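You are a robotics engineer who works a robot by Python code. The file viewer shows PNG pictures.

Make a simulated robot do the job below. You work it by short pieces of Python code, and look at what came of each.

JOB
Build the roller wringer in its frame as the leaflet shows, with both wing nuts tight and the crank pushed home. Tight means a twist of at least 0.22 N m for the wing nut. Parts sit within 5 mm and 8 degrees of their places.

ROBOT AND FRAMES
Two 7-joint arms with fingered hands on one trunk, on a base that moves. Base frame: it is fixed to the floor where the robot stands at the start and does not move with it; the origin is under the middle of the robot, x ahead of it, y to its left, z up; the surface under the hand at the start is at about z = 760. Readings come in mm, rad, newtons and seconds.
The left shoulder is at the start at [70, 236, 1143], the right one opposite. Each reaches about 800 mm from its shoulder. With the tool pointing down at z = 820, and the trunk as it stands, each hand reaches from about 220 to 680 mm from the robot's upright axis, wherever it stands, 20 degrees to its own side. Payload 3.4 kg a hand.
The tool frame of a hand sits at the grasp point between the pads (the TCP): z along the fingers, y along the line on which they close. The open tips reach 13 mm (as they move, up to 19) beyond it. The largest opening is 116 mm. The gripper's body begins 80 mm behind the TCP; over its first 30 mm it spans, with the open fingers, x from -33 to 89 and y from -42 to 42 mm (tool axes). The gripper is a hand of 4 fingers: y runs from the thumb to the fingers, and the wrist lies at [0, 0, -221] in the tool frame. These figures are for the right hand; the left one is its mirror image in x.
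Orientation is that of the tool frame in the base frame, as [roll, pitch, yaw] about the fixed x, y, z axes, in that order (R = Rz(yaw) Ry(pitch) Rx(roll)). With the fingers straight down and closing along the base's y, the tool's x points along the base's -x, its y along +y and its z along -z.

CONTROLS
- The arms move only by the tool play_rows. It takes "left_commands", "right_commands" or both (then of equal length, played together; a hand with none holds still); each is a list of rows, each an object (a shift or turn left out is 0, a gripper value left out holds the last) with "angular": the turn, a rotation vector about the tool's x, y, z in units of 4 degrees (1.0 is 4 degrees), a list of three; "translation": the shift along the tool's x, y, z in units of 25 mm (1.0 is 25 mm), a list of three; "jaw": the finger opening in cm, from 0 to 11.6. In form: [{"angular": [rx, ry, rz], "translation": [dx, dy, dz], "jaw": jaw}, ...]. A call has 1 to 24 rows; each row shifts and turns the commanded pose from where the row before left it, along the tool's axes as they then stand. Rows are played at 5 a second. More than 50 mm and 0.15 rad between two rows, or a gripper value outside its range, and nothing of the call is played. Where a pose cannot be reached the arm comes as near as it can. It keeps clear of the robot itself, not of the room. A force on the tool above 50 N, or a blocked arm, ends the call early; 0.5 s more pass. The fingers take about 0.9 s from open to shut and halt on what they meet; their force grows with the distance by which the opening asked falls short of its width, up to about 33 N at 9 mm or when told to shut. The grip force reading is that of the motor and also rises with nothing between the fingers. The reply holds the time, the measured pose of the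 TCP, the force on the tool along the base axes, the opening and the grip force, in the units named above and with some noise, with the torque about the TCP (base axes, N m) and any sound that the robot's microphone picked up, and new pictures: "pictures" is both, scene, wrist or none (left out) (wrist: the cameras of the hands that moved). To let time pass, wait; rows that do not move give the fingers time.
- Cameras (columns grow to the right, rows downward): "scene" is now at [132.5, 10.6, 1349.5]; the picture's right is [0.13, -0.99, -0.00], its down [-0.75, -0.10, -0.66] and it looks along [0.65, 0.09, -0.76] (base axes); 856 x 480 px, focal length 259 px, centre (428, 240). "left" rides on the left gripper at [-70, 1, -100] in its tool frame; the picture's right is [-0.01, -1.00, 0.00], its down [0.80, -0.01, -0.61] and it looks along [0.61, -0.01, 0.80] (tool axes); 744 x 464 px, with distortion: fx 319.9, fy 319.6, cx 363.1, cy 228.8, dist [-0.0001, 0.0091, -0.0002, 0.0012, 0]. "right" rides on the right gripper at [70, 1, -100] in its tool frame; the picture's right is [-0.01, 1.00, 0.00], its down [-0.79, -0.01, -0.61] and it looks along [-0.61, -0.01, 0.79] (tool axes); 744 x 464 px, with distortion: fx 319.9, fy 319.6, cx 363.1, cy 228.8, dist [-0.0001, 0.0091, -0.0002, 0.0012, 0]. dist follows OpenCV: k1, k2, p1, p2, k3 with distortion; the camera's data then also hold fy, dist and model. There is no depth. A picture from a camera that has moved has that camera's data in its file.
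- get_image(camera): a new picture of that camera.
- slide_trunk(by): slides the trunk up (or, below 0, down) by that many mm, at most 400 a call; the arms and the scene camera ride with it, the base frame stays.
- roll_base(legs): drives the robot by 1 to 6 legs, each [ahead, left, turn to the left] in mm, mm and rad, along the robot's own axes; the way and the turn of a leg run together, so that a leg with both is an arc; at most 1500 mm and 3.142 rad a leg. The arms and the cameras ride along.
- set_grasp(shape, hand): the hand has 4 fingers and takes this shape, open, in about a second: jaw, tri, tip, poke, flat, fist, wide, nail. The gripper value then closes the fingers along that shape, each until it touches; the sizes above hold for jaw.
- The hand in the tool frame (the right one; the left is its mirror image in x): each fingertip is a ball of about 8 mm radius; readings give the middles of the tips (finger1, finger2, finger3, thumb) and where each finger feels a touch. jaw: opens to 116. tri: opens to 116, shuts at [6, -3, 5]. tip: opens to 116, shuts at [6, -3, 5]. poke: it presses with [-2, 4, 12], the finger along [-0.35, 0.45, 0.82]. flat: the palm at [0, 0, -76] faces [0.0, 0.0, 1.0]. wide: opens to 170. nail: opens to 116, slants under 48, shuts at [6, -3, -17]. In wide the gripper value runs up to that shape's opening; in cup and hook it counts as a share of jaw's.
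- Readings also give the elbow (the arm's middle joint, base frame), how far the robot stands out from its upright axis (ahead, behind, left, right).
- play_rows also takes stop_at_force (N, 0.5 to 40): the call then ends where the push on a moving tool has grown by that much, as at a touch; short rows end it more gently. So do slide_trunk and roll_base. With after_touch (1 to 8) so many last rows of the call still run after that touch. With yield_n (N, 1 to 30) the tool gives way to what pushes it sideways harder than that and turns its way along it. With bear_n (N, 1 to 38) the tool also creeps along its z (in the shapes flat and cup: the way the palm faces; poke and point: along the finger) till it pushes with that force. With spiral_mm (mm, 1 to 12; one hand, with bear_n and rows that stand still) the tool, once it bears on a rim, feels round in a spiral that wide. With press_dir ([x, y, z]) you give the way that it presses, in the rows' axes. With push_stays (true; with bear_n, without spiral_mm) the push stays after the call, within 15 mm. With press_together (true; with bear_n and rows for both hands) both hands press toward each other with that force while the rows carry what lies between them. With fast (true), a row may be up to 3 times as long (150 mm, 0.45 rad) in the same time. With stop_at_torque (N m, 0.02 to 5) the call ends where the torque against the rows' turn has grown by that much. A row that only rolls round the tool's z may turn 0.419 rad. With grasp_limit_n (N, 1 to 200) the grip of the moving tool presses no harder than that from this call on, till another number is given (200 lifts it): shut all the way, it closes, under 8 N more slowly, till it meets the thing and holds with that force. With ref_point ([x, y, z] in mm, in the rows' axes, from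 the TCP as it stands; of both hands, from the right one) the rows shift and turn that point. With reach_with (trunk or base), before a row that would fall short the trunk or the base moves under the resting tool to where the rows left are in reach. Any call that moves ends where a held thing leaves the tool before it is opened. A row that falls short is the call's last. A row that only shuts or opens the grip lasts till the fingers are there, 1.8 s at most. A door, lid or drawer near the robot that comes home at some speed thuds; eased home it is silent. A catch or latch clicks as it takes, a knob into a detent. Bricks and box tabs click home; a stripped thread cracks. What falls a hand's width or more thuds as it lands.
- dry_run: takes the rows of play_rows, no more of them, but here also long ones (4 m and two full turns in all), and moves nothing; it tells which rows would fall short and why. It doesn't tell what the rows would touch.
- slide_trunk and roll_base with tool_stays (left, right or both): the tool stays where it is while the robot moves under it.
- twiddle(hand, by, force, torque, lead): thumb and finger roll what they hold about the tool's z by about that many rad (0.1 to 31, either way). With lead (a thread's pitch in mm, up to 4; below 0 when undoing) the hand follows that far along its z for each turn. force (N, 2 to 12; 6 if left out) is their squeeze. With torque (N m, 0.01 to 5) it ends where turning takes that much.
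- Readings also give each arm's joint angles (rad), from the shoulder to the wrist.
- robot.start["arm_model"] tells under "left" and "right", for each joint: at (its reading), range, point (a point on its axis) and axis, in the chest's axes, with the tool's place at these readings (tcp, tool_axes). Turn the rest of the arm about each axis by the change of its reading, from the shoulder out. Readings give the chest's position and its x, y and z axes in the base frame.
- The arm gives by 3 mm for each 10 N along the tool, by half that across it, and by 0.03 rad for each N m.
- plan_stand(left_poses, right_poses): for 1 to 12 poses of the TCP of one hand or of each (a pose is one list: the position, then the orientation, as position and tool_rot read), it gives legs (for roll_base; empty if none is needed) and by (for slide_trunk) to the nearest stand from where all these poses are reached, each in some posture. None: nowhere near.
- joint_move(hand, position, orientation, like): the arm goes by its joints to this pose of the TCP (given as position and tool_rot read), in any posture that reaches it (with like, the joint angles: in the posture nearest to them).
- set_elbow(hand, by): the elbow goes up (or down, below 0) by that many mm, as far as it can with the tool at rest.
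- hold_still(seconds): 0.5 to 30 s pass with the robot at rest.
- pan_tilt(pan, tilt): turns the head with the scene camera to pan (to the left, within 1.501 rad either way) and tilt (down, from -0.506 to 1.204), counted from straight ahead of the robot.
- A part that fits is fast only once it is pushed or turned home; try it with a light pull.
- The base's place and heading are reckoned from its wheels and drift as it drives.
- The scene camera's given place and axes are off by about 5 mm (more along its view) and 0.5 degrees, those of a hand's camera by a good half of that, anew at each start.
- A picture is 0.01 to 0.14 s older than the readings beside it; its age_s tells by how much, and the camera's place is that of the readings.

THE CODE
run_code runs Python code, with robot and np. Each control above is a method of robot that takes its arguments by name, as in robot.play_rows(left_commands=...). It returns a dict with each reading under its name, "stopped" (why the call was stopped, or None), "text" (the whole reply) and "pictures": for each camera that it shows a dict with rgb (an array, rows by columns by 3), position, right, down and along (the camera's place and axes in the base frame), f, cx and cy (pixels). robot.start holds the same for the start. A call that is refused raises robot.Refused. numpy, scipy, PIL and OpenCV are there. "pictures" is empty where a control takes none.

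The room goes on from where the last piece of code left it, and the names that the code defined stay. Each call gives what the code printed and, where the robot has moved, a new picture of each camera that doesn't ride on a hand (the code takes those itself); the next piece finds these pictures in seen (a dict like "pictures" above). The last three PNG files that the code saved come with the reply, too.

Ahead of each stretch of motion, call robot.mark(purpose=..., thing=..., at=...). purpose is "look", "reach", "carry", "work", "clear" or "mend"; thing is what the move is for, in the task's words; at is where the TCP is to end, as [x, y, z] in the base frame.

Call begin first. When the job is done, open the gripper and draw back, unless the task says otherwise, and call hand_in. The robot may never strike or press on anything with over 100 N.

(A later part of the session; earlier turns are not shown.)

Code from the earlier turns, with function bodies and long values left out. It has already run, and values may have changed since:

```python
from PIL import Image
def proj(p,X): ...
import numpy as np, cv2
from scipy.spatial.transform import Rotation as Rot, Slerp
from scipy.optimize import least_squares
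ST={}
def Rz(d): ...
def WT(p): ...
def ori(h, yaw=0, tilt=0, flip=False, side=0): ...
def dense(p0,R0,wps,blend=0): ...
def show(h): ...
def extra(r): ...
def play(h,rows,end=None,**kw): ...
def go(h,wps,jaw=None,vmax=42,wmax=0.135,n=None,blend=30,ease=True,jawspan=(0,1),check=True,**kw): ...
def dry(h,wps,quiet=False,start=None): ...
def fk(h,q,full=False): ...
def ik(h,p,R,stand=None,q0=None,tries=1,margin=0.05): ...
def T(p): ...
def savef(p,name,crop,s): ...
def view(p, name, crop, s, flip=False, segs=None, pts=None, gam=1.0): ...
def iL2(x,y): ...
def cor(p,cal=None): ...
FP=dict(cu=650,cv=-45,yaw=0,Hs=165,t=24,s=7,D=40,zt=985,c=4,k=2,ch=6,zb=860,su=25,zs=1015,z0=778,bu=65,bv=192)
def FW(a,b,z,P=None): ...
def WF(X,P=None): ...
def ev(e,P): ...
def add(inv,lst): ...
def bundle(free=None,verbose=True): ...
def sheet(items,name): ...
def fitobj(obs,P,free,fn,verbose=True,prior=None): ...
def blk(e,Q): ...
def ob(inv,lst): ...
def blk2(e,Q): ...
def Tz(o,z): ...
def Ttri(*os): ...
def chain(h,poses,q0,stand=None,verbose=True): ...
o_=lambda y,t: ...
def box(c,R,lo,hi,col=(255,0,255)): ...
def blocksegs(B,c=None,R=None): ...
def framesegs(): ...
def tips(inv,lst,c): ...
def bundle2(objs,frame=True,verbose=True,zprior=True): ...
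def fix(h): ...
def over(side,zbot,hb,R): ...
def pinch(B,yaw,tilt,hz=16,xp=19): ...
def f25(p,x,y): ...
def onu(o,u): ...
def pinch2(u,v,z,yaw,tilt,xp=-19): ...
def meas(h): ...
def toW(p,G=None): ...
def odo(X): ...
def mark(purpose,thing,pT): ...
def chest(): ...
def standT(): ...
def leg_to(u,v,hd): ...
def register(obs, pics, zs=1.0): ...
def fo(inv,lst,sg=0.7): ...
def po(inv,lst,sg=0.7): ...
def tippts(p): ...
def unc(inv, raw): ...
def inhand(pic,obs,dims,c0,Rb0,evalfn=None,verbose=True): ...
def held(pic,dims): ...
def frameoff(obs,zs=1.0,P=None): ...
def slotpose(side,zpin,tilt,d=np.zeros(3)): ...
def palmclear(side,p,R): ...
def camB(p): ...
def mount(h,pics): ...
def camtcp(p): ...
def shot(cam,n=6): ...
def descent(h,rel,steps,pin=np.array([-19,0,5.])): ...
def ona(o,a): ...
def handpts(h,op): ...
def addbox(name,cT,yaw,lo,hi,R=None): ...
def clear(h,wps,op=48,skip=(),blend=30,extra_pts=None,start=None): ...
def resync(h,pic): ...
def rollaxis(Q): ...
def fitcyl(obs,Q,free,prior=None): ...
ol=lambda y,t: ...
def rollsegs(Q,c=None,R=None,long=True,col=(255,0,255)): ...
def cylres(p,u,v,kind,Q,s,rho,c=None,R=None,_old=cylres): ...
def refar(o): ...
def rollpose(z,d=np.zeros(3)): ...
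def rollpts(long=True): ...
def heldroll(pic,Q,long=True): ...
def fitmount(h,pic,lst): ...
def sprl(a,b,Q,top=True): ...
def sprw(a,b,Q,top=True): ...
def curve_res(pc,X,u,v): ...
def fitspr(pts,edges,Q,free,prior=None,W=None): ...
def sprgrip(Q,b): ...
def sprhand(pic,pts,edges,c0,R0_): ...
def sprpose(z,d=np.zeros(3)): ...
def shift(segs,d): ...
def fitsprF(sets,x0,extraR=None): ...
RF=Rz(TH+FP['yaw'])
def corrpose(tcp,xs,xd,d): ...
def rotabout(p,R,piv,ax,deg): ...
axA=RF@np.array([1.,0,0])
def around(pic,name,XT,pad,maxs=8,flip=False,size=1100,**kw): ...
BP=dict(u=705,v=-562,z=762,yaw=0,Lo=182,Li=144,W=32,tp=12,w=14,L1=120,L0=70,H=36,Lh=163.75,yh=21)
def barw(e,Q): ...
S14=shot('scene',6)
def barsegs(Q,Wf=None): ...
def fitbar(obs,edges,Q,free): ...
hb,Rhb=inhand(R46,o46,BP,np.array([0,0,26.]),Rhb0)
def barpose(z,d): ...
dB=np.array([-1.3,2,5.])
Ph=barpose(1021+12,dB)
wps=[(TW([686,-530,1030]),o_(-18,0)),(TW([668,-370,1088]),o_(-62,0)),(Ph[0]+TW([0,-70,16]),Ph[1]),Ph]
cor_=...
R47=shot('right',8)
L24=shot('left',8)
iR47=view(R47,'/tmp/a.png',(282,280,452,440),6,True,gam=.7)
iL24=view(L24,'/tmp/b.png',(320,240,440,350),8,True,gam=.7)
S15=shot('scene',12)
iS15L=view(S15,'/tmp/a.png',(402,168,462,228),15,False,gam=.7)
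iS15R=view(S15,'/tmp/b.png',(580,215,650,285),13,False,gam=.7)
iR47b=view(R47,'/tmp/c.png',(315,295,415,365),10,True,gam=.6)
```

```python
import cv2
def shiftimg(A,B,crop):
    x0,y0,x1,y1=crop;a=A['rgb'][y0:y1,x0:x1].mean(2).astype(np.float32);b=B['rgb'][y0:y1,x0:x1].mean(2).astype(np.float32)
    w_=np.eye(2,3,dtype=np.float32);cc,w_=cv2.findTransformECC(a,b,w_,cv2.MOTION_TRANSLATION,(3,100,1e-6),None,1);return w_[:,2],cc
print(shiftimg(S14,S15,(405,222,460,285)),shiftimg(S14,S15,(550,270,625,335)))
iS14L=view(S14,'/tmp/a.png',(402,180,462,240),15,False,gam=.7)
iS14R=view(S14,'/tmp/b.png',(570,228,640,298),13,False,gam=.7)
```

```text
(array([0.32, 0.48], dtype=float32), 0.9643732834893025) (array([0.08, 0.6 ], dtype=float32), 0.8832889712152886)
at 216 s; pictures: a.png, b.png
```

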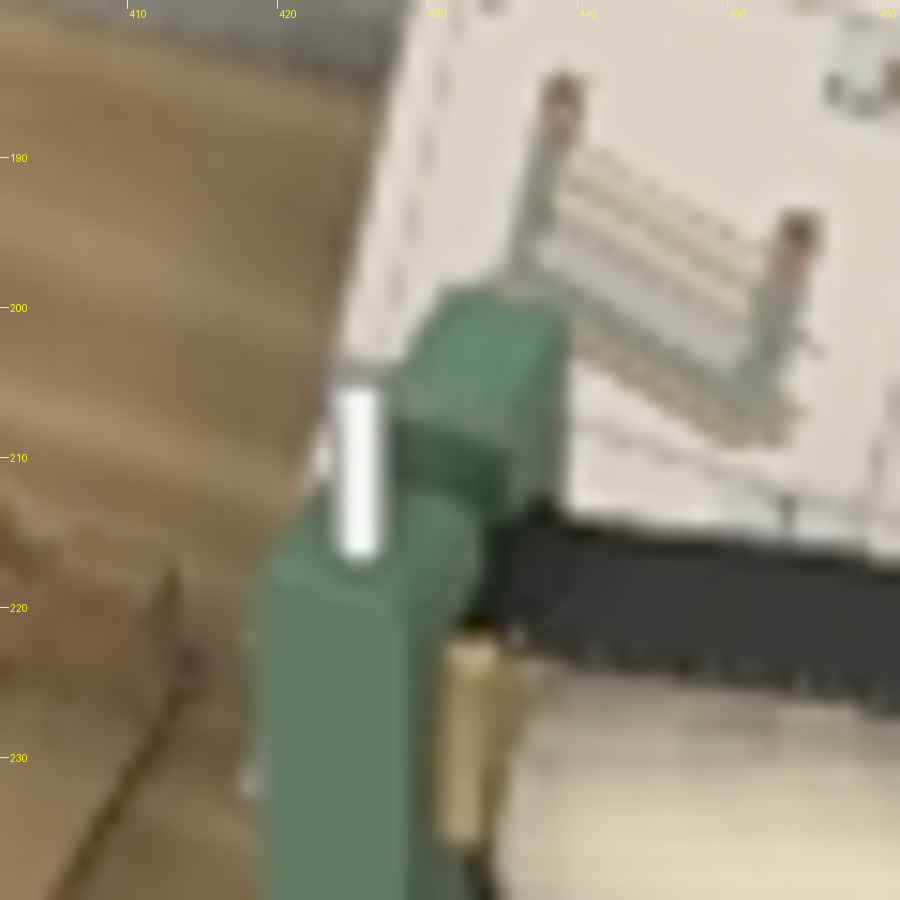

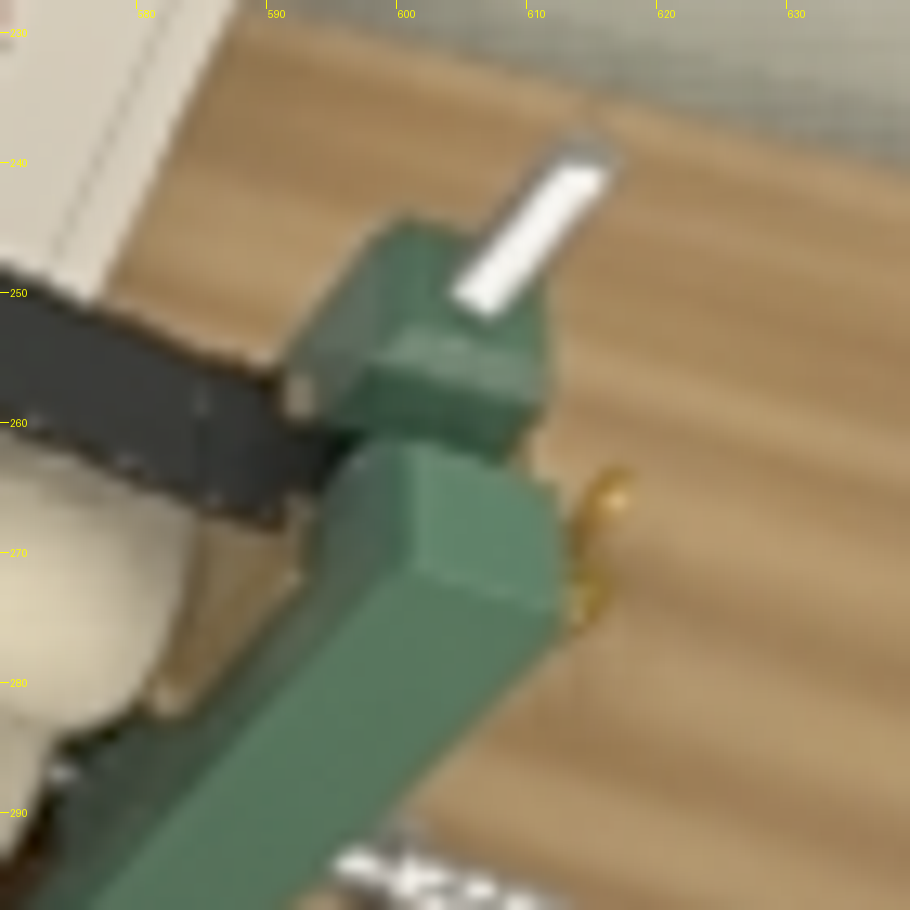

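```python
def mv(obs,pic,d): return [(pic,u+d[0],v+d[1],e) for p,u,v,e in obs]
fS0=ob(iS14L,[(354,375,'(-su,Hs,zs)'),(358,552,'(-su,Hs,zt)'),(447,285,'(D,Lo-k,zt)'),(562,303,'(D,Li+k,zt)'),(272,570,'(-D,Lo-k,zt)'),(392,600,'(-D,Li+k,zt)')])+ob(iS14R,[(588,157,'(su,-Hs,zs)'),(480,294,'(su,-Hs,zt)'),(412,573,'(-D,Ri-k,zt)'),(566,613,'(-D,Ro+k,zt)'),(405,441,'(-s-c,Ri-k,zt)'),(556,484,'(-s-c,Ro+k,zt)'),(395,213,'(D,Ri-k,zt)')])
fS=mv(fS0,S15,(.25,.5))
bS=ob(iS15L,[(336,371,'(-Lh,-yh,tp)'),(355,90,'(-Lo,W,tp)'),(675,176,'(-Li,W,tp)'),(143,395,'(-Lo,-W,tp)'),(483,490,'(-Li,-W,tp)')])+ob(iS15R,[(550,195,'(Lh,yh,tp)'),(333,72,'(Li,W,tp)'),(712,172,'(Lo,W,tp)'),(774,572,'(Lo,-W,tp)'),(352,452,'(Li,-W,tp)'),(700,637,'(Lo,-W,0)')])
bL=ob(iL24,[(28,120,'(-Lo,W,tp)'),(41,243,'(-Lo,W,0)'),(581,217,'(-Lo,-W,tp)'),(581,356,'(-Lo,-W,0)'),(798,122,'(-Li,-W,tp)'),(792,250,'(-Li,-W,0)'),(283,42,'(-Li,W,tp)'),(575,152,'(-Lh,-yh,tp)')])
fL=ob(iL24,[(163,593,'(D,Lo-k,zt)'),(160,627,'(D,Lo,zc)'),(608,757,'(-D,Lo,zc)'),(614,720,'(-D,Lo-k,zt)'),(576,423,'(-su,Hs,zs)'),(697,657,'(-D,Li+k,zt)'),(258,540,'(D,Li+k,zt)'),(313,627,'(s+c,Lo-k,zt)'),(330,680,'(s,Lo,zc)'),(400,578,'(s+c,Li+k,zt)'),(580,667,'(-su,Hs,zt)')])
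bR=ob(iR47,[(242,211,'(Lo,W,tp)'),(780,201,'(Lo,-W,tp)'),(815,383,'(Li,-W,tp)'),(214,390,'(Li,W,tp)'),(339,283,'(Lh,yh,tp)'),(804,491,'(Li,-W,0)'),(230,499,'(Li,W,0)')])
fR=ob(iR47b,[(135,263,'(D,Ro+k,zt)'),(865,256,'(-D,Ro+k,zt)'),(124,392,'(D,Ri-k,zt)'),(880,378,'(-D,Ri-k,zt)')])
def pert(p,c):
    q=cor(p);B=np.stack([q['right'],q['down'],q['along']],1);q=dict(q);q['position']=q['position']+c[:3];q['right'],q['down'],q['along']=(B@Rot.from_rotvec(np.radians(c[3:])).as_matrix()).T;return q
def jointbar(cams,x0,verbose=True):
    bk=['Lo','Li','W','tp','yh'];fk_=['Hs','D','t','su','zs']
    def f(x):
        Q=dict(BP);Q.update(zip(bk,x[6:11]));P=dict(FP);P.update(zip(fk_,x[11:16]));Q['Lh']=P['Hs']
        Rb_=Rot.from_rotvec(np.radians(x[3:6])).as_matrix()@Rz(-90);r=[]
        for i,(fo,bo,wt_) in enumerate(cams):
            c_=x[16+6*i:22+6*i];pc=pert((fo+bo)[0][0],c_)
            for p,u,v,e in fo: r+=list((proj(pc,ev(e,P))[0]-[u,v])*wt_)
            for p,u,v,e in bo: r+=list((proj(pc,FW(*(x[:3]+Rb_@np.array(eval(e,{},dict(Q)),float))))[0]-[u,v])*wt_)
            r+=list(c_[:3]/4*.35)+list(c_[3:]/.4*.35)
        r+=[(Q[k]-BP[k])/.7*.35 for k in bk]+[(P[k]-FP[k])/.7*.35 for k in fk_]+[(Q['yh']-P['su'])*3]
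        return np.array(r)
    s=least_squares(f,np.r_[x0,[BP[k] for k in bk],[FP[k] for k in fk_],np.zeros(6*len(cams))],loss='soft_l1',f_scale=.7)
    x=s.x;C=np.linalg.inv(s.jac.T@s.jac)*.35**2
    print('bar in frame',x[:6],'+-',np.sqrt(np.diag(C))[:6],'rms',np.sqrt((s.fun**2).mean()))
    if verbose: print(dict(zip(bk+fk_,np.round(x[6:16],2))));print(x[16:].reshape(-1,6))
    Rb_=Rot.from_rotvec(np.radians(x[3:6])).as_matrix()@Rz(-90)
    for sg,nm in ((-1,'left'),(1,'right')): print(nm,'hole - stud top',x[:3]+Rb_@np.array([sg*x[11],sg*x[10],0])-[sg*x[14],-sg*x[11],x[15]])
    return x
xb=jointbar([(fS,bS,1.),(fL,bL,1.),(fR,bR,1.)],np.array([0,0,1034,0,0,0.]))
_=jointbar([(fL,bL,1.),(fR,bR,1.)],np.array([0,0,1034,0,0,0.]),False)
_=jointbar([(fS,bS,1.),(fL,bL,1.)],np.array([0,0,1034,0,0,0.]),False)
```

```text
bar in frame [  -0.42    2.81 1035.11    0.99   -0.01    0.3 ] +- [0.22 0.28 0.29 0.07 0.2  0.07] rms 0.2590519953413978
{'Lo': np.float64(183.6), 'Li': np.float64(139.76), 'W': np.float64(33.74), 'tp': np.float64(13.21), 'yh': np.float64(20.87), 'Hs': np.float64(163.77), 'D': np.float64(31.66), 't': np.float64(21.5), 'su': np.float64(20.89), 'zs': np.float64(1021.39)}
[[-0.83  0.57 -1.92  0.11  0.25  0.07]
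 [ 0.02 -2.2   0.76  0.14  0.12 -0.13]
 [ 1.69 -2.66 -2.57  0.46 -0.03 -0.23]]
left hole - stud top [-1.25  2.67 16.56]
right hole - stud top [ 0.41  2.94 10.89]
bar in frame [  -0.93    4.43 1036.12    0.92   -0.14    0.46] +- [0.67 1.89 0.99 0.12 0.22 0.21] rms 0.24142500147071017
left hole - stud top [-2.24  4.24 17.02]
right hole - stud top [ 0.37  4.63 11.9 ]
bar in frame [  -0.91    3.06 1035.6     0.84    0.2     0.14] +- [0.6  0.39 0.57 0.17 0.27 0.18] rms 0.2709459344468013
left hole - stud top [-1.29  2.99 16.62]
right hole - stud top [-0.52  3.13 11.71]
at 216 s; pictures: none, as the robot has not moved
```

```python
resync('right',R47)
xb6=xb[:6].copy()
P1=corrpose(R47['tcp'],xb6,np.array([0,0,1024.8,0,0,0.]),dB)
mark('carry','top bar',WT(P1[0])+[0,0,-31])
r=go('right',[P1],n=4,stop_at_force=4)
R48=shot('right',8);L25=shot('left',8);S16=shot('scene',12)
print(WT(R48['tcp'][0]),WT(P1[0]))
iR48=view(R48,'/tmp/a.png',(302,300,432,415),8,True,gam=.7)
iL25=view(L25,'/tmp/b.png',(320,240,440,350),8,True,gam=.7)
iS16L=view(S16,'/tmp/c1.png',(402,172,462,232),10,False,gam=.7)
iS16R=view(S16,'/tmp/c2.png',(585,220,645,280),10,False,gam=.7)
im=Image.new('RGB',(1200,600));im.paste(Image.open('/tmp/c1.png'),(0,0));im.paste(Image.open('/tmp/c2.png'),(600,0));im.save('/tmp/c.png')
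import os;os.remove('/tmp/c1.png');os.remove('/tmp/c2.png')
print(shiftimg(S14,S16,(405,222,460,285)),shiftimg(S14,S16,(550,285,625,335)))
```

```text
> right_touch: [[19.0, 15.7, 4.4], [-19.3, 15.7, 3.5], [-18.9, -16.3, 4.2], [18.6, -15.8, 3.7]]
  > right joints allow a turn about the tool's z of: [1.571, -4.363]
right T [ 655.89  -47.61 1054.44] z [0.015, -0.01, -1.0] y [1.0, -0.018, 0.016] F [-0.87  0.24 -7.4 ] M [0.01, -0.01, 0.02] open 29.2 gf 30.3 q [1.813, 0.517, -1.471, 1.585, 1.77, -1.789, 1.379] t 217.5
[ 655.49  -44.8  1057.2 ] [ 653.75  -45.74 1056.76]
(array([0.36, 0.47], dtype=float32), 0.9659261863035162) (array([0.43, 0.59], dtype=float32), 0.8688026818349472)
at 217 s; pictures: scene, a.png, b.png, c.png
```

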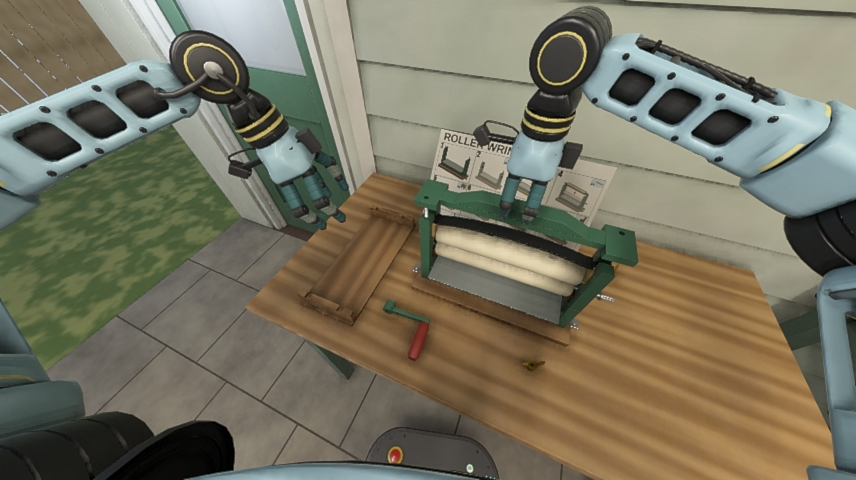

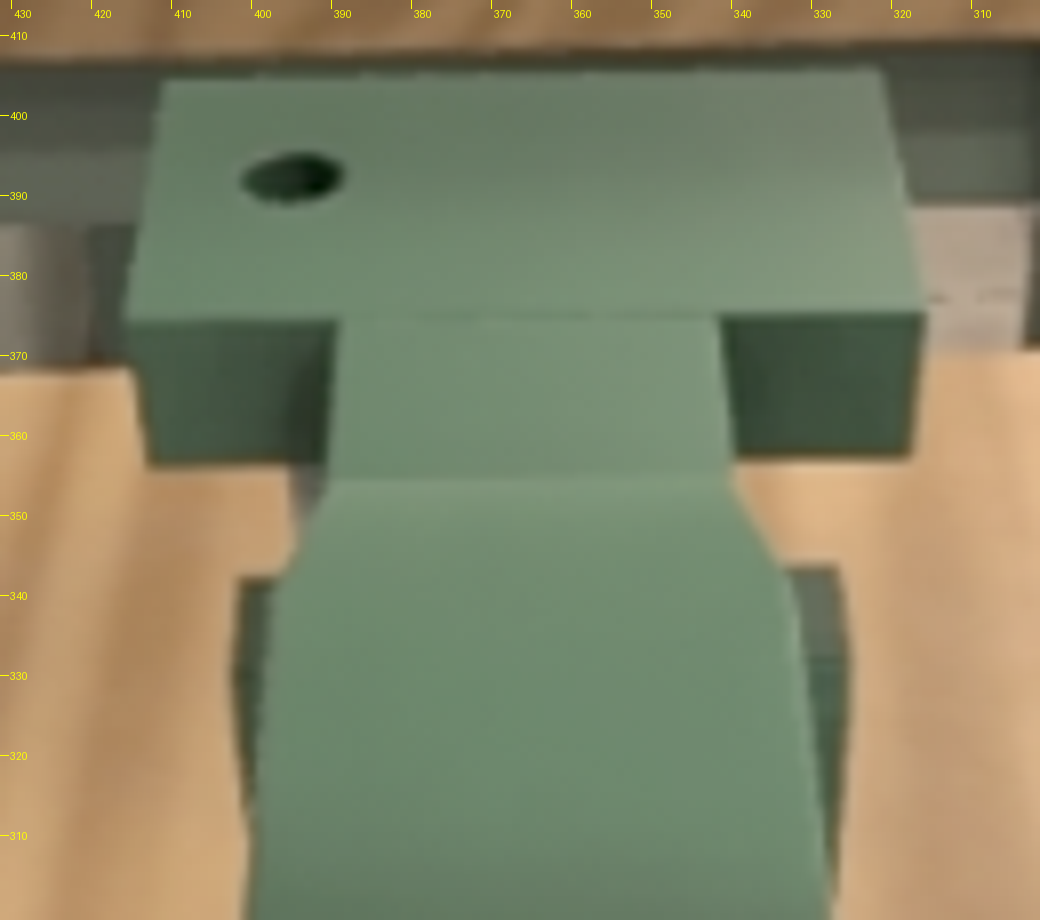

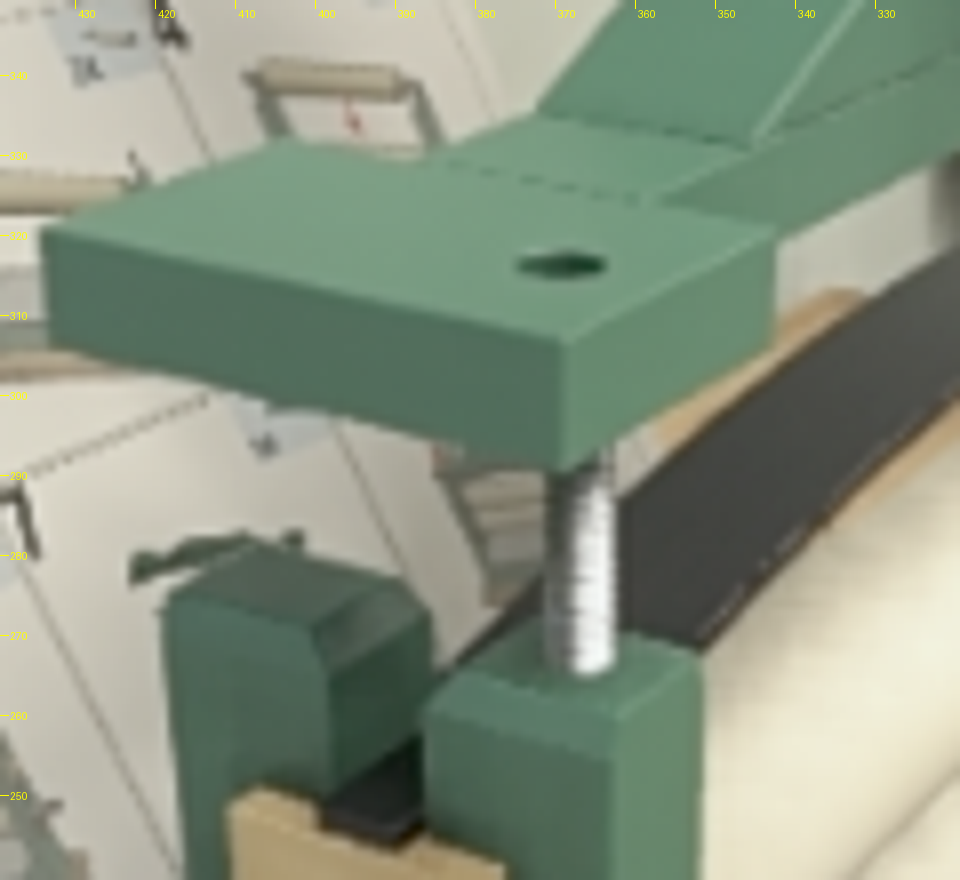

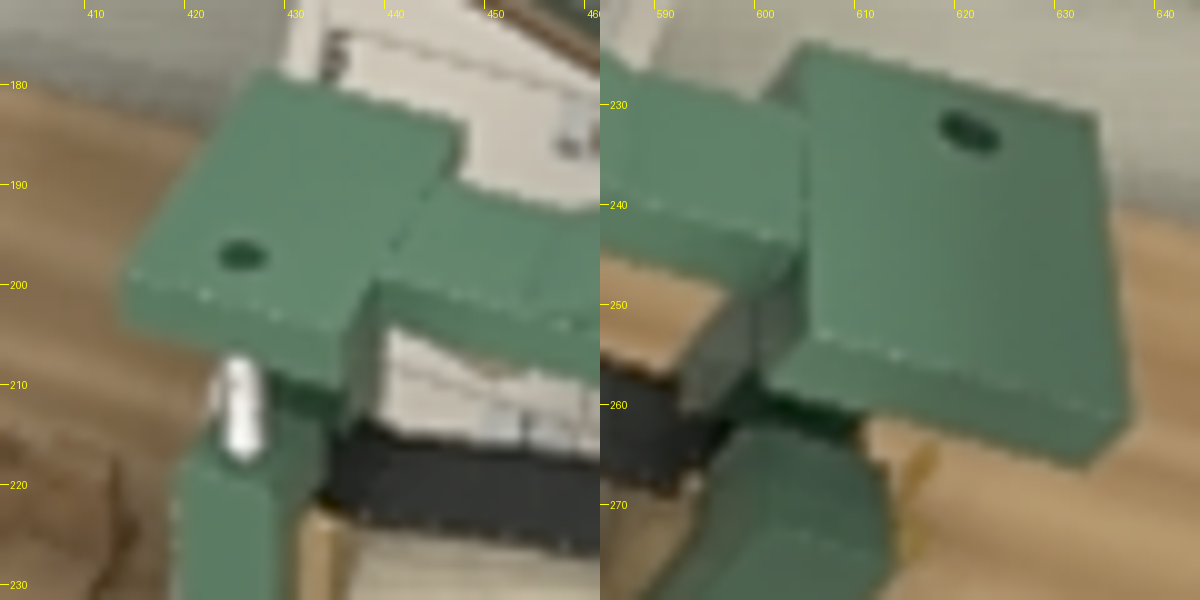

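```python
fS=mv(fS0,S16,(.36,.52))
bS=ob(iS16L,[(243,255,'(-Lh,-yh,tp)'),(256,68,'(-Lo,W,tp)'),(466,122,'(-Li,W,tp)'),(118,272,'(-Lo,-W,tp)'),(340,334,'(-Li,-W,tp)')])+ob(iS16R,[(369,132,'(Lh,yh,tp)'),(203,38,'(Li,W,tp)'),(497,116,'(Lo,W,tp)'),(536,423,'(Lo,-W,tp)'),(212,332,'(Li,-W,tp)'),(485,472,'(Lo,-W,0)')])
bL=ob(iL25,[(39,227,'(-Lo,W,tp)'),(50,346,'(-Lo,W,0)'),(565,340,'(-Lo,-W,tp)'),(565,475,'(-Lo,-W,0)'),(778,229,'(-Li,-W,tp)'),(773,350,'(-Li,-W,0)'),(281,139,'(-Li,W,tp)'),(562,265,'(-Lh,-yh,tp)')])
fL=mv(fL,L25,(0,0))
bR=ob(iR48,[(161,80,'(Lo,W,tp)'),(882,67,'(Lo,-W,tp)'),(928,311,'(Li,-W,tp)'),(124,321,'(Li,W,tp)'),(293,178,'(Lh,yh,tp)'),(911,458,'(Li,-W,0)'),(147,468,'(Li,W,0)')])
fR=ob(iR48,[(237,577,'(D,Ro+k,zt)'),(838,565,'(-D,Ro+k,zt)'),(229,676,'(D,Ri-k,zt)'),(853,663,'(-D,Ri-k,zt)')])
xb=jointbar([(fS,bS,1.),(fL,bL,1.),(fR,bR,1.)],np.array([0,0,1024,0,0,0.]))
```

```text
bar in frame [   1.33   -0.01 1025.17    0.04   -0.26   -0.22] +- [0.2  0.27 0.27 0.07 0.2  0.06] rms 0.26793001591239457
{'Lo': np.float64(183.65), 'Li': np.float64(139.72), 'W': np.float64(33.79), 'tp': np.float64(13.45), 'yh': np.float64(20.84), 'Hs': np.float64(163.66), 'D': np.float64(31.69), 't': np.float64(21.48), 'su': np.float64(20.86), 'zs': np.float64(1021.44)}
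[[-0.5   0.39 -1.78  0.09  0.2   0.11]
 [ 0.07 -1.31  1.15  0.13 -0.04 -0.17]
 [ 1.21 -4.01 -2.14  0.57  0.01 -0.09]]
left hole - stud top [1.97 0.07 3.76]
right hole - stud top [ 0.68 -0.09  3.7 ]
at 217 s; pictures: none, as the robot has not moved
```

```python
resync('right',R48)
xb6=xb[:6].copy()
P1=corrpose(R48['tcp'],xb6,np.array([0,0,1023.5,0,0,0.]),dB)
P2=(P1[0]+[0,0,-10],P1[1])
r=go('right',[P1,P2],n=6,blend=0.5,stop_at_force=2.8)
R49=shot('right',8);L26=shot('left',8);S17=shot('scene',12)
print(WT(R49['tcp'][0]),WT(P2[0]))
iR49=view(R49,'/tmp/a.png',(302,300,432,415),8,True,gam=.7)
iL26=view(L26,'/tmp/b.png',(320,240,440,350),8,True,gam=.7)
def two(S,cl=(402,172,462,232),cr=(585,220,645,280),name='/tmp/c.png'):
    a=view(S,'/tmp/c1.png',cl,10,False,gam=.7);b=view(S,'/tmp/c2.png',cr,10,False,gam=.7)
    im=Image.new('RGB',(1200,600));im.paste(Image.open('/tmp/c1.png'),(0,0));im.paste(Image.open('/tmp/c2.png'),(600,0));im.save(name);os.remove('/tmp/c1.png');os.remove('/tmp/c2.png');return a,b
iS17L,iS17R=two(S17)
```

```text
Traceback (most recent call last):
  File "code112", line 5, in <module>
    r=go('right',[P1,P2],n=6,blend=0.5,stop_at_force=2.8)
TypeError: slice indices must be integers or None or have an __index__ method
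at 217 s; pictures: none, as the robot has not moved
```

```python
r=go('right',[P1,P2],n=6,blend=1,stop_at_force=2.8)
R49=shot('right',8);L26=shot('left',8);S17=shot('scene',12)
print(WT(R49['tcp'][0]),WT(P2[0]))
iR49=view(R49,'/tmp/a.png',(302,300,432,415),8,True,gam=.7)
iL26=view(L26,'/tmp/b.png',(320,240,440,350),8,True,gam=.7)
def two(S,cl=(402,172,462,232),cr=(585,220,645,280),name='/tmp/c.png'):
    a=view(S,'/tmp/c1.png',cl,10,False,gam=.7);b=view(S,'/tmp/c2.png',cr,10,False,gam=.7)
    im=Image.new('RGB',(1200,600));im.paste(Image.open('/tmp/c1.png'),(0,0));im.paste(Image.open('/tmp/c2.png'),(600,0));im.save(name);os.remove('/tmp/c1.png');os.remove('/tmp/c2.png');return a,b
iS17L,iS17R=two(S17)
```

```text
> right_touch: [[19.2, 16.1, 4.3], [-19.3, 15.8, 3.2], [-18.5, -15.7, 4.7], [20.0, -16.3, 3.6]]
  > right joints allow a turn about the tool's z of: [1.571, -4.363]
  > stopped in row 4 (right hand): the force on the tool changed by as much as was asked; the commanded pose now lies on the row's line, as far along as the tool got
right T [ 654.25  -47.75 1052.34] z [0.006, -0.015, -1.0] y [1.0, -0.013, 0.007] F [ 0.45 -0.37 -7.5 ] M [-0.01, -0.02, -0.07] open 29.1 gf 30.6 q [1.805, 0.515, -1.47, 1.587, 1.77, -1.791, 1.375] t 218.9
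[ 654.3   -45.27 1053.7 ] [ 654.27  -44.76 1045.53]
at 219 s; pictures: scene, a.png, b.png, c.png
```

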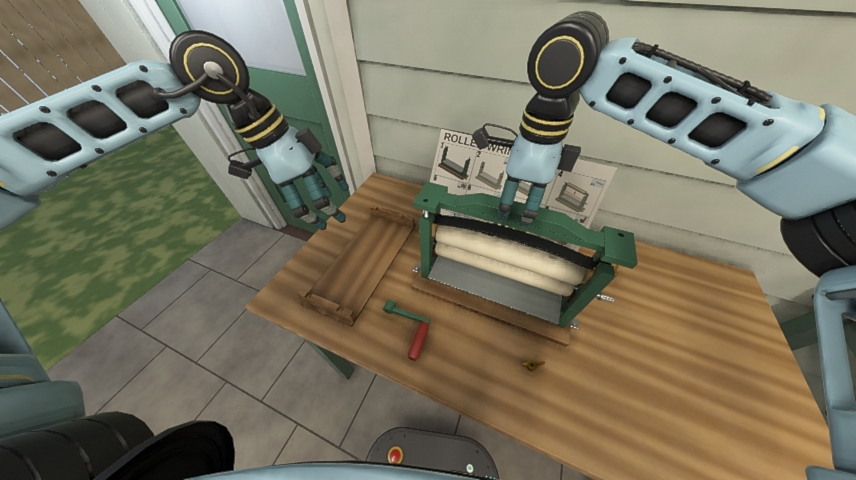

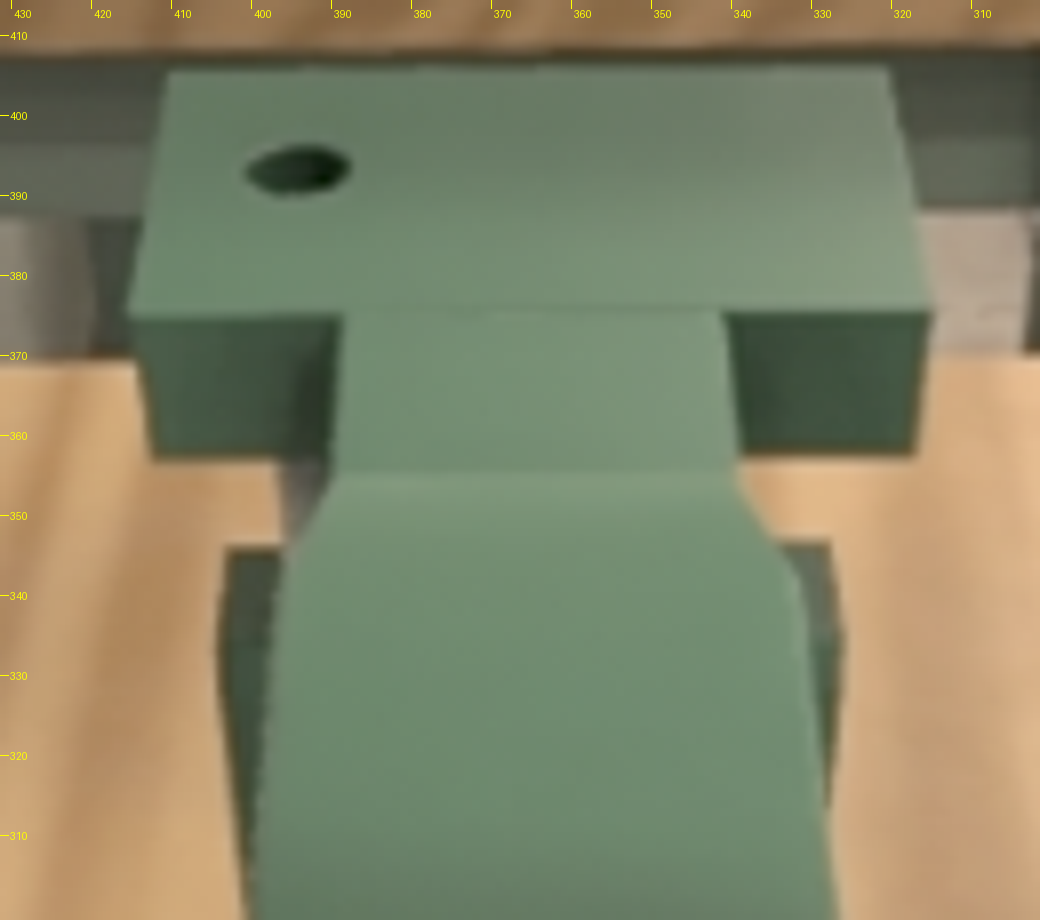

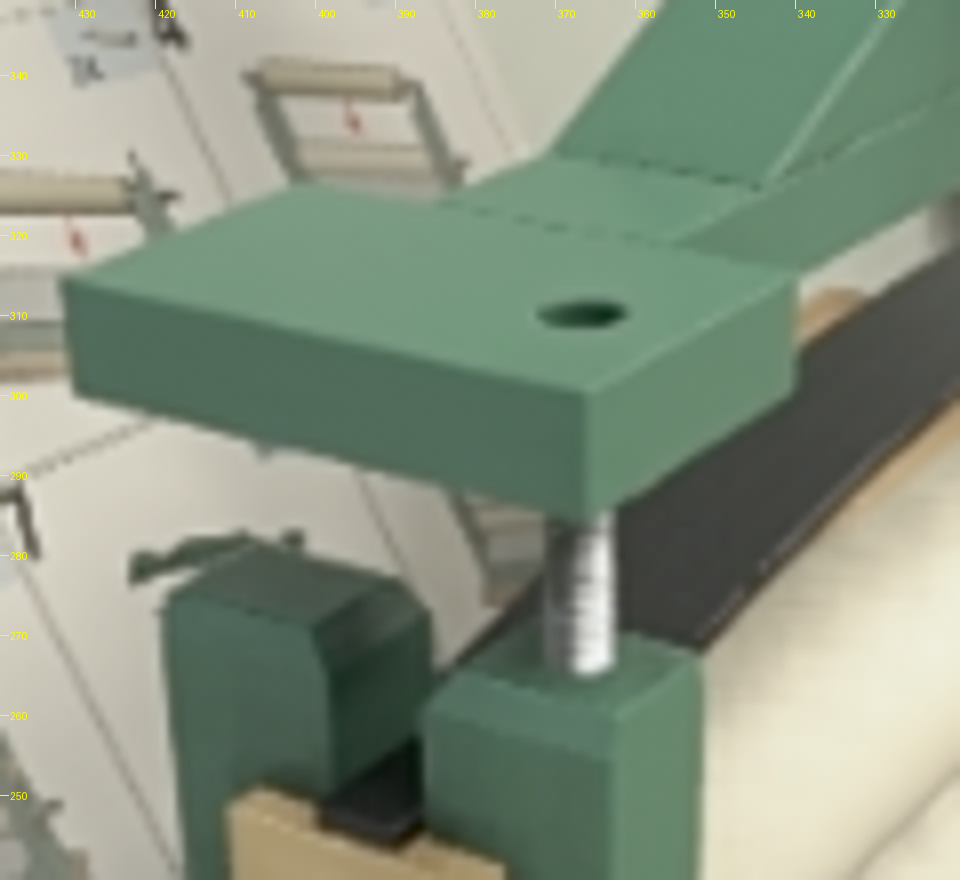

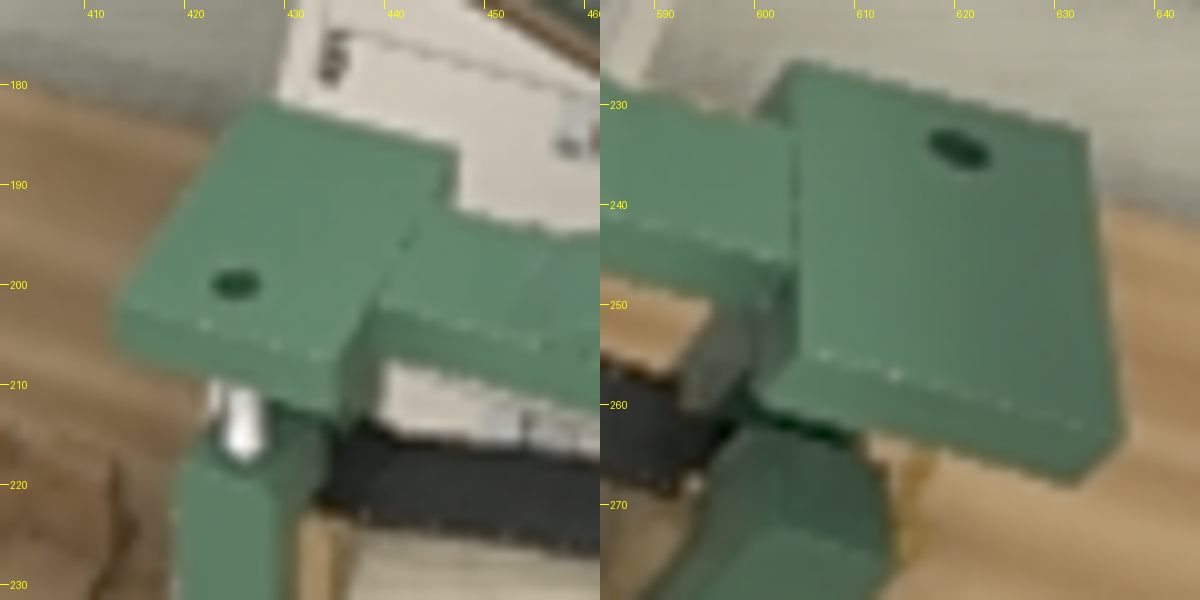

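```python
print(shiftimg(S14,S17,(405,222,460,285)),shiftimg(S14,S17,(550,285,625,335)))
fS=mv(fS0,S17,(.36,.52))
bS=ob(iS17L,[(236,285,'(-Lh,-yh,tp)'),(250,98,'(-Lo,W,tp)'),(459,150,'(-Li,W,tp)'),(111,302,'(-Lo,-W,tp)'),(334,365,'(-Li,-W,tp)')])+ob(iS17R,[(360,149,'(Lh,yh,tp)'),(193,57,'(Li,W,tp)'),(488,133,'(Lo,W,tp)'),(528,440,'(Lo,-W,tp)'),(203,350,'(Li,-W,tp)'),(476,488,'(Lo,-W,0)')])
bL=ob(iL26,[(60,279,'(-Lo,W,tp)'),(73,395,'(-Lo,W,0)'),(587,392,'(-Lo,-W,tp)'),(587,523,'(-Lo,-W,0)'),(800,272,'(-Li,-W,tp)'),(794,390,'(-Li,-W,0)'),(302,181,'(-Li,W,tp)'),(582,314,'(-Lh,-yh,tp)')])
fL=mv(fL,L26,(0,0))
bR=ob(iR49,[(167,72,'(Lo,W,tp)'),(889,64,'(Lo,-W,tp)'),(934,310,'(Li,-W,tp)'),(128,316,'(Li,W,tp)'),(297,170,'(Lh,yh,tp)'),(916,455,'(Li,-W,0)'),(152,461,'(Li,W,0)')])
fR=ob(iR49,[(225,548,'(D,Ro+k,zt)'),(830,541,'(-D,Ro+k,zt)'),(216,648,'(D,Ri-k,zt)'),(845,640,'(-D,Ri-k,zt)')])
xb=jointbar([(fS,bS,1.),(fL,bL,1.),(fR,bR,1.)],np.array([0,0,1024,0,0,0.]))
```

```text
(array([0.34, 0.48], dtype=float32), 0.9664318845068252) (array([0.45, 0.62], dtype=float32), 0.8695175258400534)
bar in frame [  -0.69   -0.07 1021.5    -0.35   -0.1     0.02] +- [0.2  0.27 0.27 0.07 0.2  0.06] rms 0.2672530220393311
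{'Lo': np.float64(183.78), 'Li': np.float64(139.62), 'W': np.float64(33.72), 'tp': np.float64(13.28), 'yh': np.float64(20.86), 'Hs': np.float64(163.78), 'D': np.float64(31.61), 't': np.float64(21.5), 'su': np.float64(20.89), 'zs': np.float64(1021.37)}
[[ 0.1   0.17 -1.04  0.01  0.15  0.13]
 [-0.15 -2.56  0.49  0.1   0.19 -0.13]
 [ 0.49 -3.93 -2.56  0.59  0.06 -0.11]]
left hole - stud top [-0.74 -0.08 -0.9 ]
right hole - stud top [-0.65 -0.05  1.16]
at 219 s; pictures: none, as the robot has not moved
```

```python
resync('right',R49)
p0,R0_=R49['tcp']
P1=(p0+RF@np.array([0.7,0,-0.3]),R0_);P2=(P1[0]+[0,0,-9],R0_)
r=go('right',[P1,P2],n=5,blend=1,stop_at_force=6)
R50=shot('right',8);L27=shot('left',8);S18=shot('scene',12)
print(WT(R50['tcp'][0]),WT(P2[0]))
iR50=view(R50,'/tmp/a.png',(302,300,432,415),8,True,gam=.7)
iL27=view(L27,'/tmp/b.png',(320,240,440,350),8,True,gam=.7)
iS18L,iS18R=two(S18)
```

```text
> right_touch: [[19.7, 16.0, 4.1], [-19.0, 16.0, 3.9], [-19.8, -15.8, 3.5], [19.0, -15.9, 4.0]]
  > right joints allow a turn about the tool's z of: [1.571, -4.363]
right T [ 655.96  -47.82 1041.84] z [0.004, -0.013, -1.0] y [1.0, -0.01, 0.005] F [-0.38  0.16 -6.4 ] M [-0.01, -0.02, -0.04] open 29.2 gf 28.9 q [1.787, 0.52, -1.477, 1.593, 1.756, -1.775, 1.372] t 220.2
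[ 655.54  -45.06 1044.32] [ 655.    -45.27 1044.4 ]
at 220 s; pictures: scene, a.png, b.png, c.png
```

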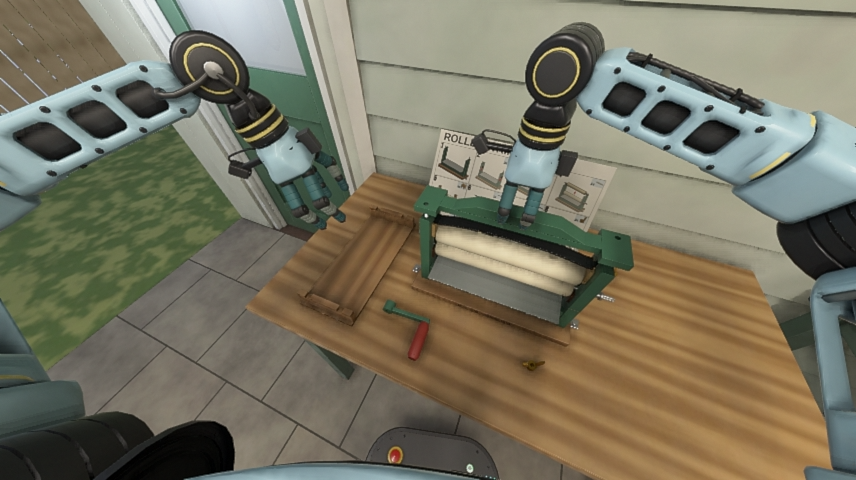

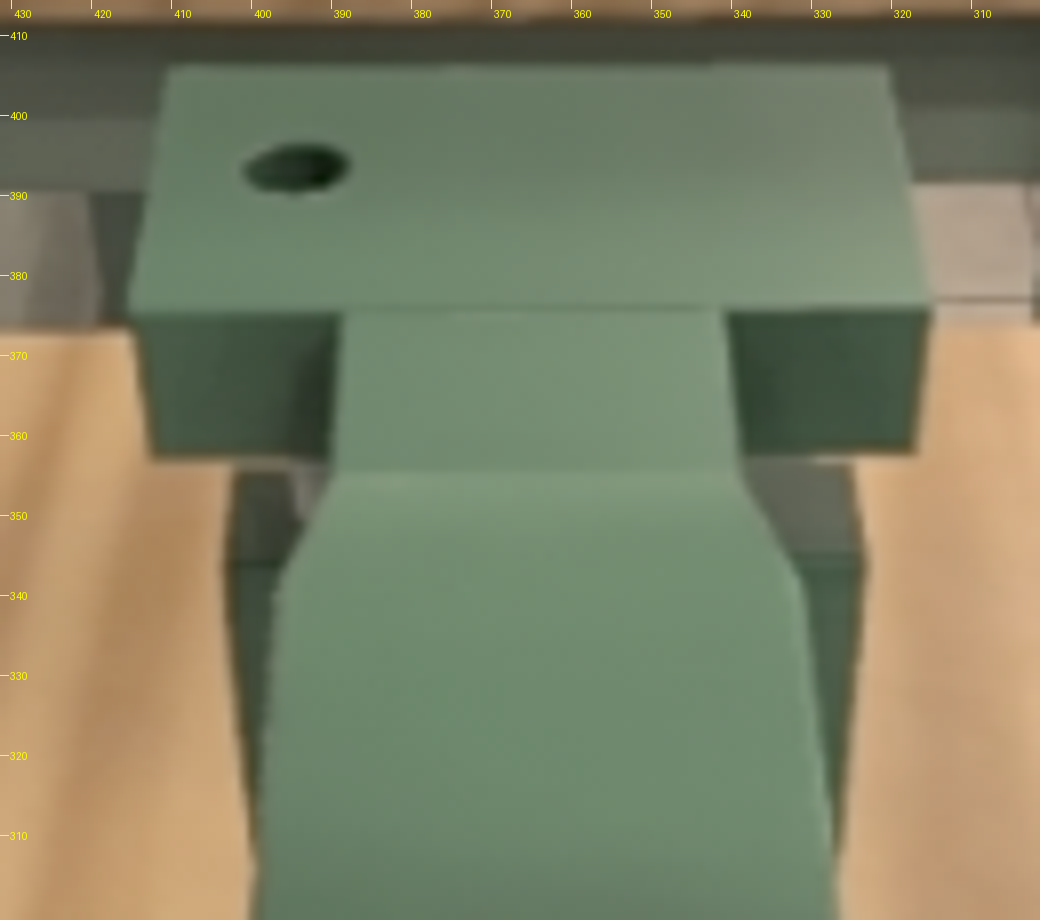

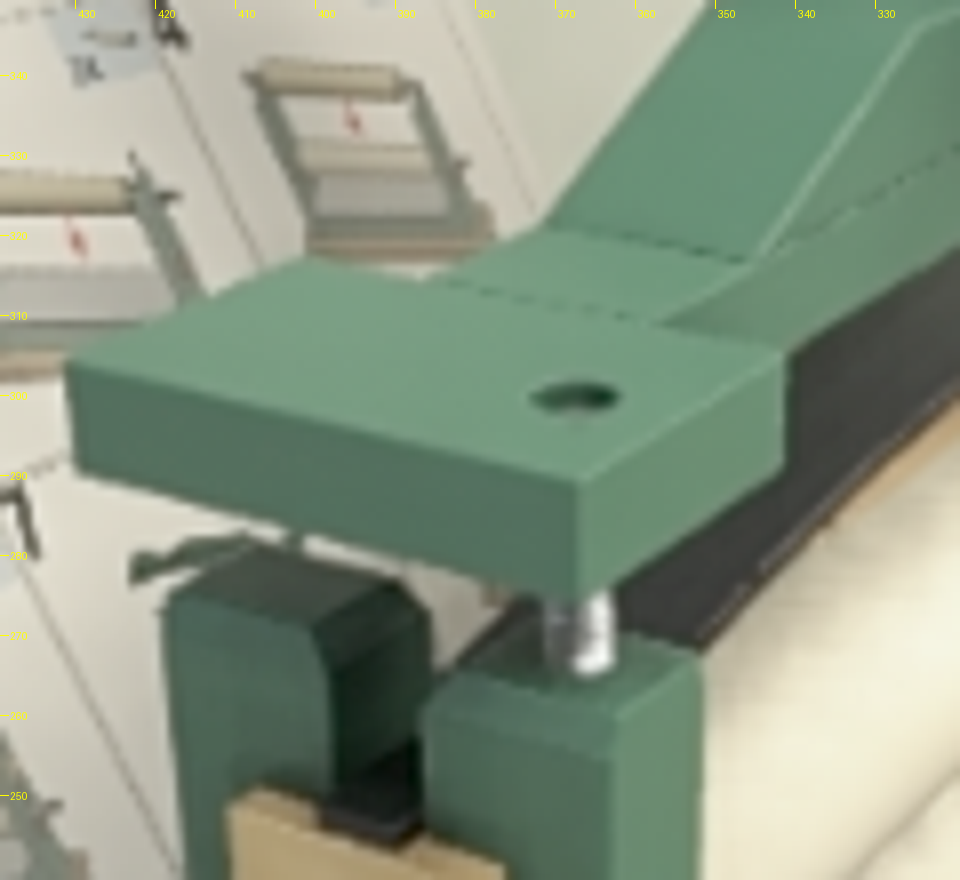

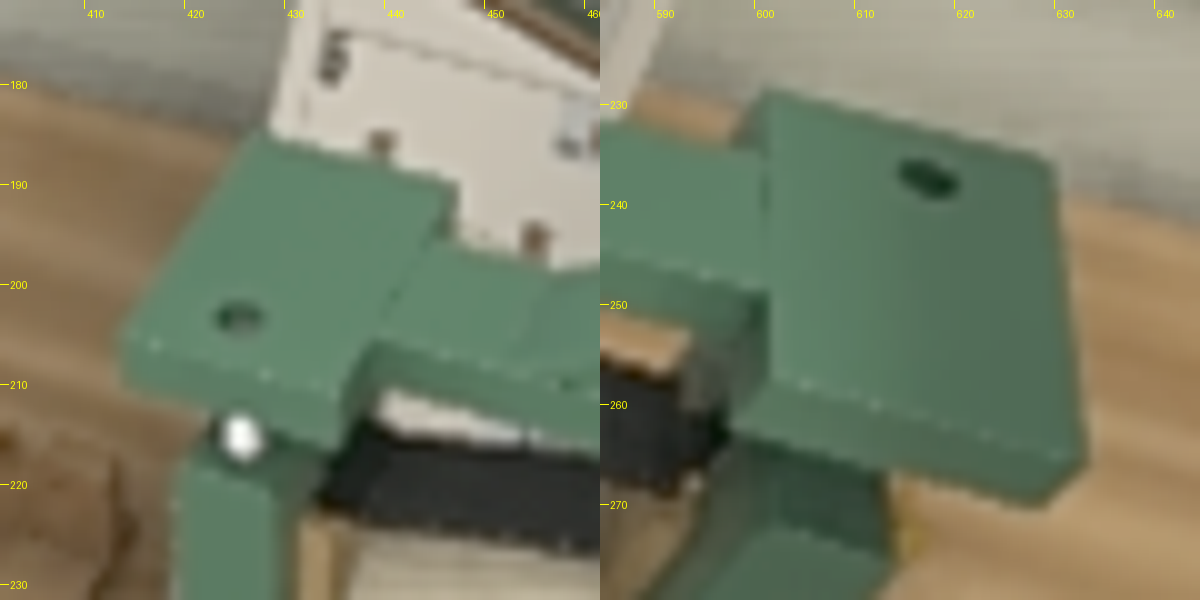

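```python
resync('right',R50)
p0,R0_=R50['tcp']
P2=(p0+RF@np.array([-0.3,0,-22]),Rot.from_rotvec(np.radians(0.3)*axA).as_matrix()@R0_)
r=go('right',[P2],n=6,stop_at_force=10)
R51=shot('right',8);L28=shot('left',8);S19=shot('scene',12)
print(WT(R51['tcp'][0]),WT(P2[0]))
iR51=view(R51,'/tmp/a.png',(302,320,432,435),8,True,gam=.7)
iL28=view(L28,'/tmp/b.png',(320,220,440,330),8,True,gam=.7)
iS19L,iS19R=two(S19,(402,182,462,242),(575,225,635,285))
```

```text
> right_touch: [[18.8, 16.2, 3.4], [-18.8, 16.7, 4.3], [-19.1, -16.0, 3.9], [19.1, -14.9, 4.6]]
  > right joints allow a turn about the tool's z of: [1.571, -4.363]
right T [ 655.12  -49.92 1023.84] z [0.005, -0.01, -1.0] y [1.0, -0.011, 0.006] F [ 1.53 -0.55  0.4 ] M [0.09, 0.06, -0.05] open 29.2 gf 30.5 q [1.752, 0.536, -1.491, 1.625, 1.728, -1.742, 1.381] t 221.7
[ 654.77  -45.29 1023.93] [ 655.24  -45.06 1022.32]
at 222 s; pictures: scene, a.png, b.png, c.png
```

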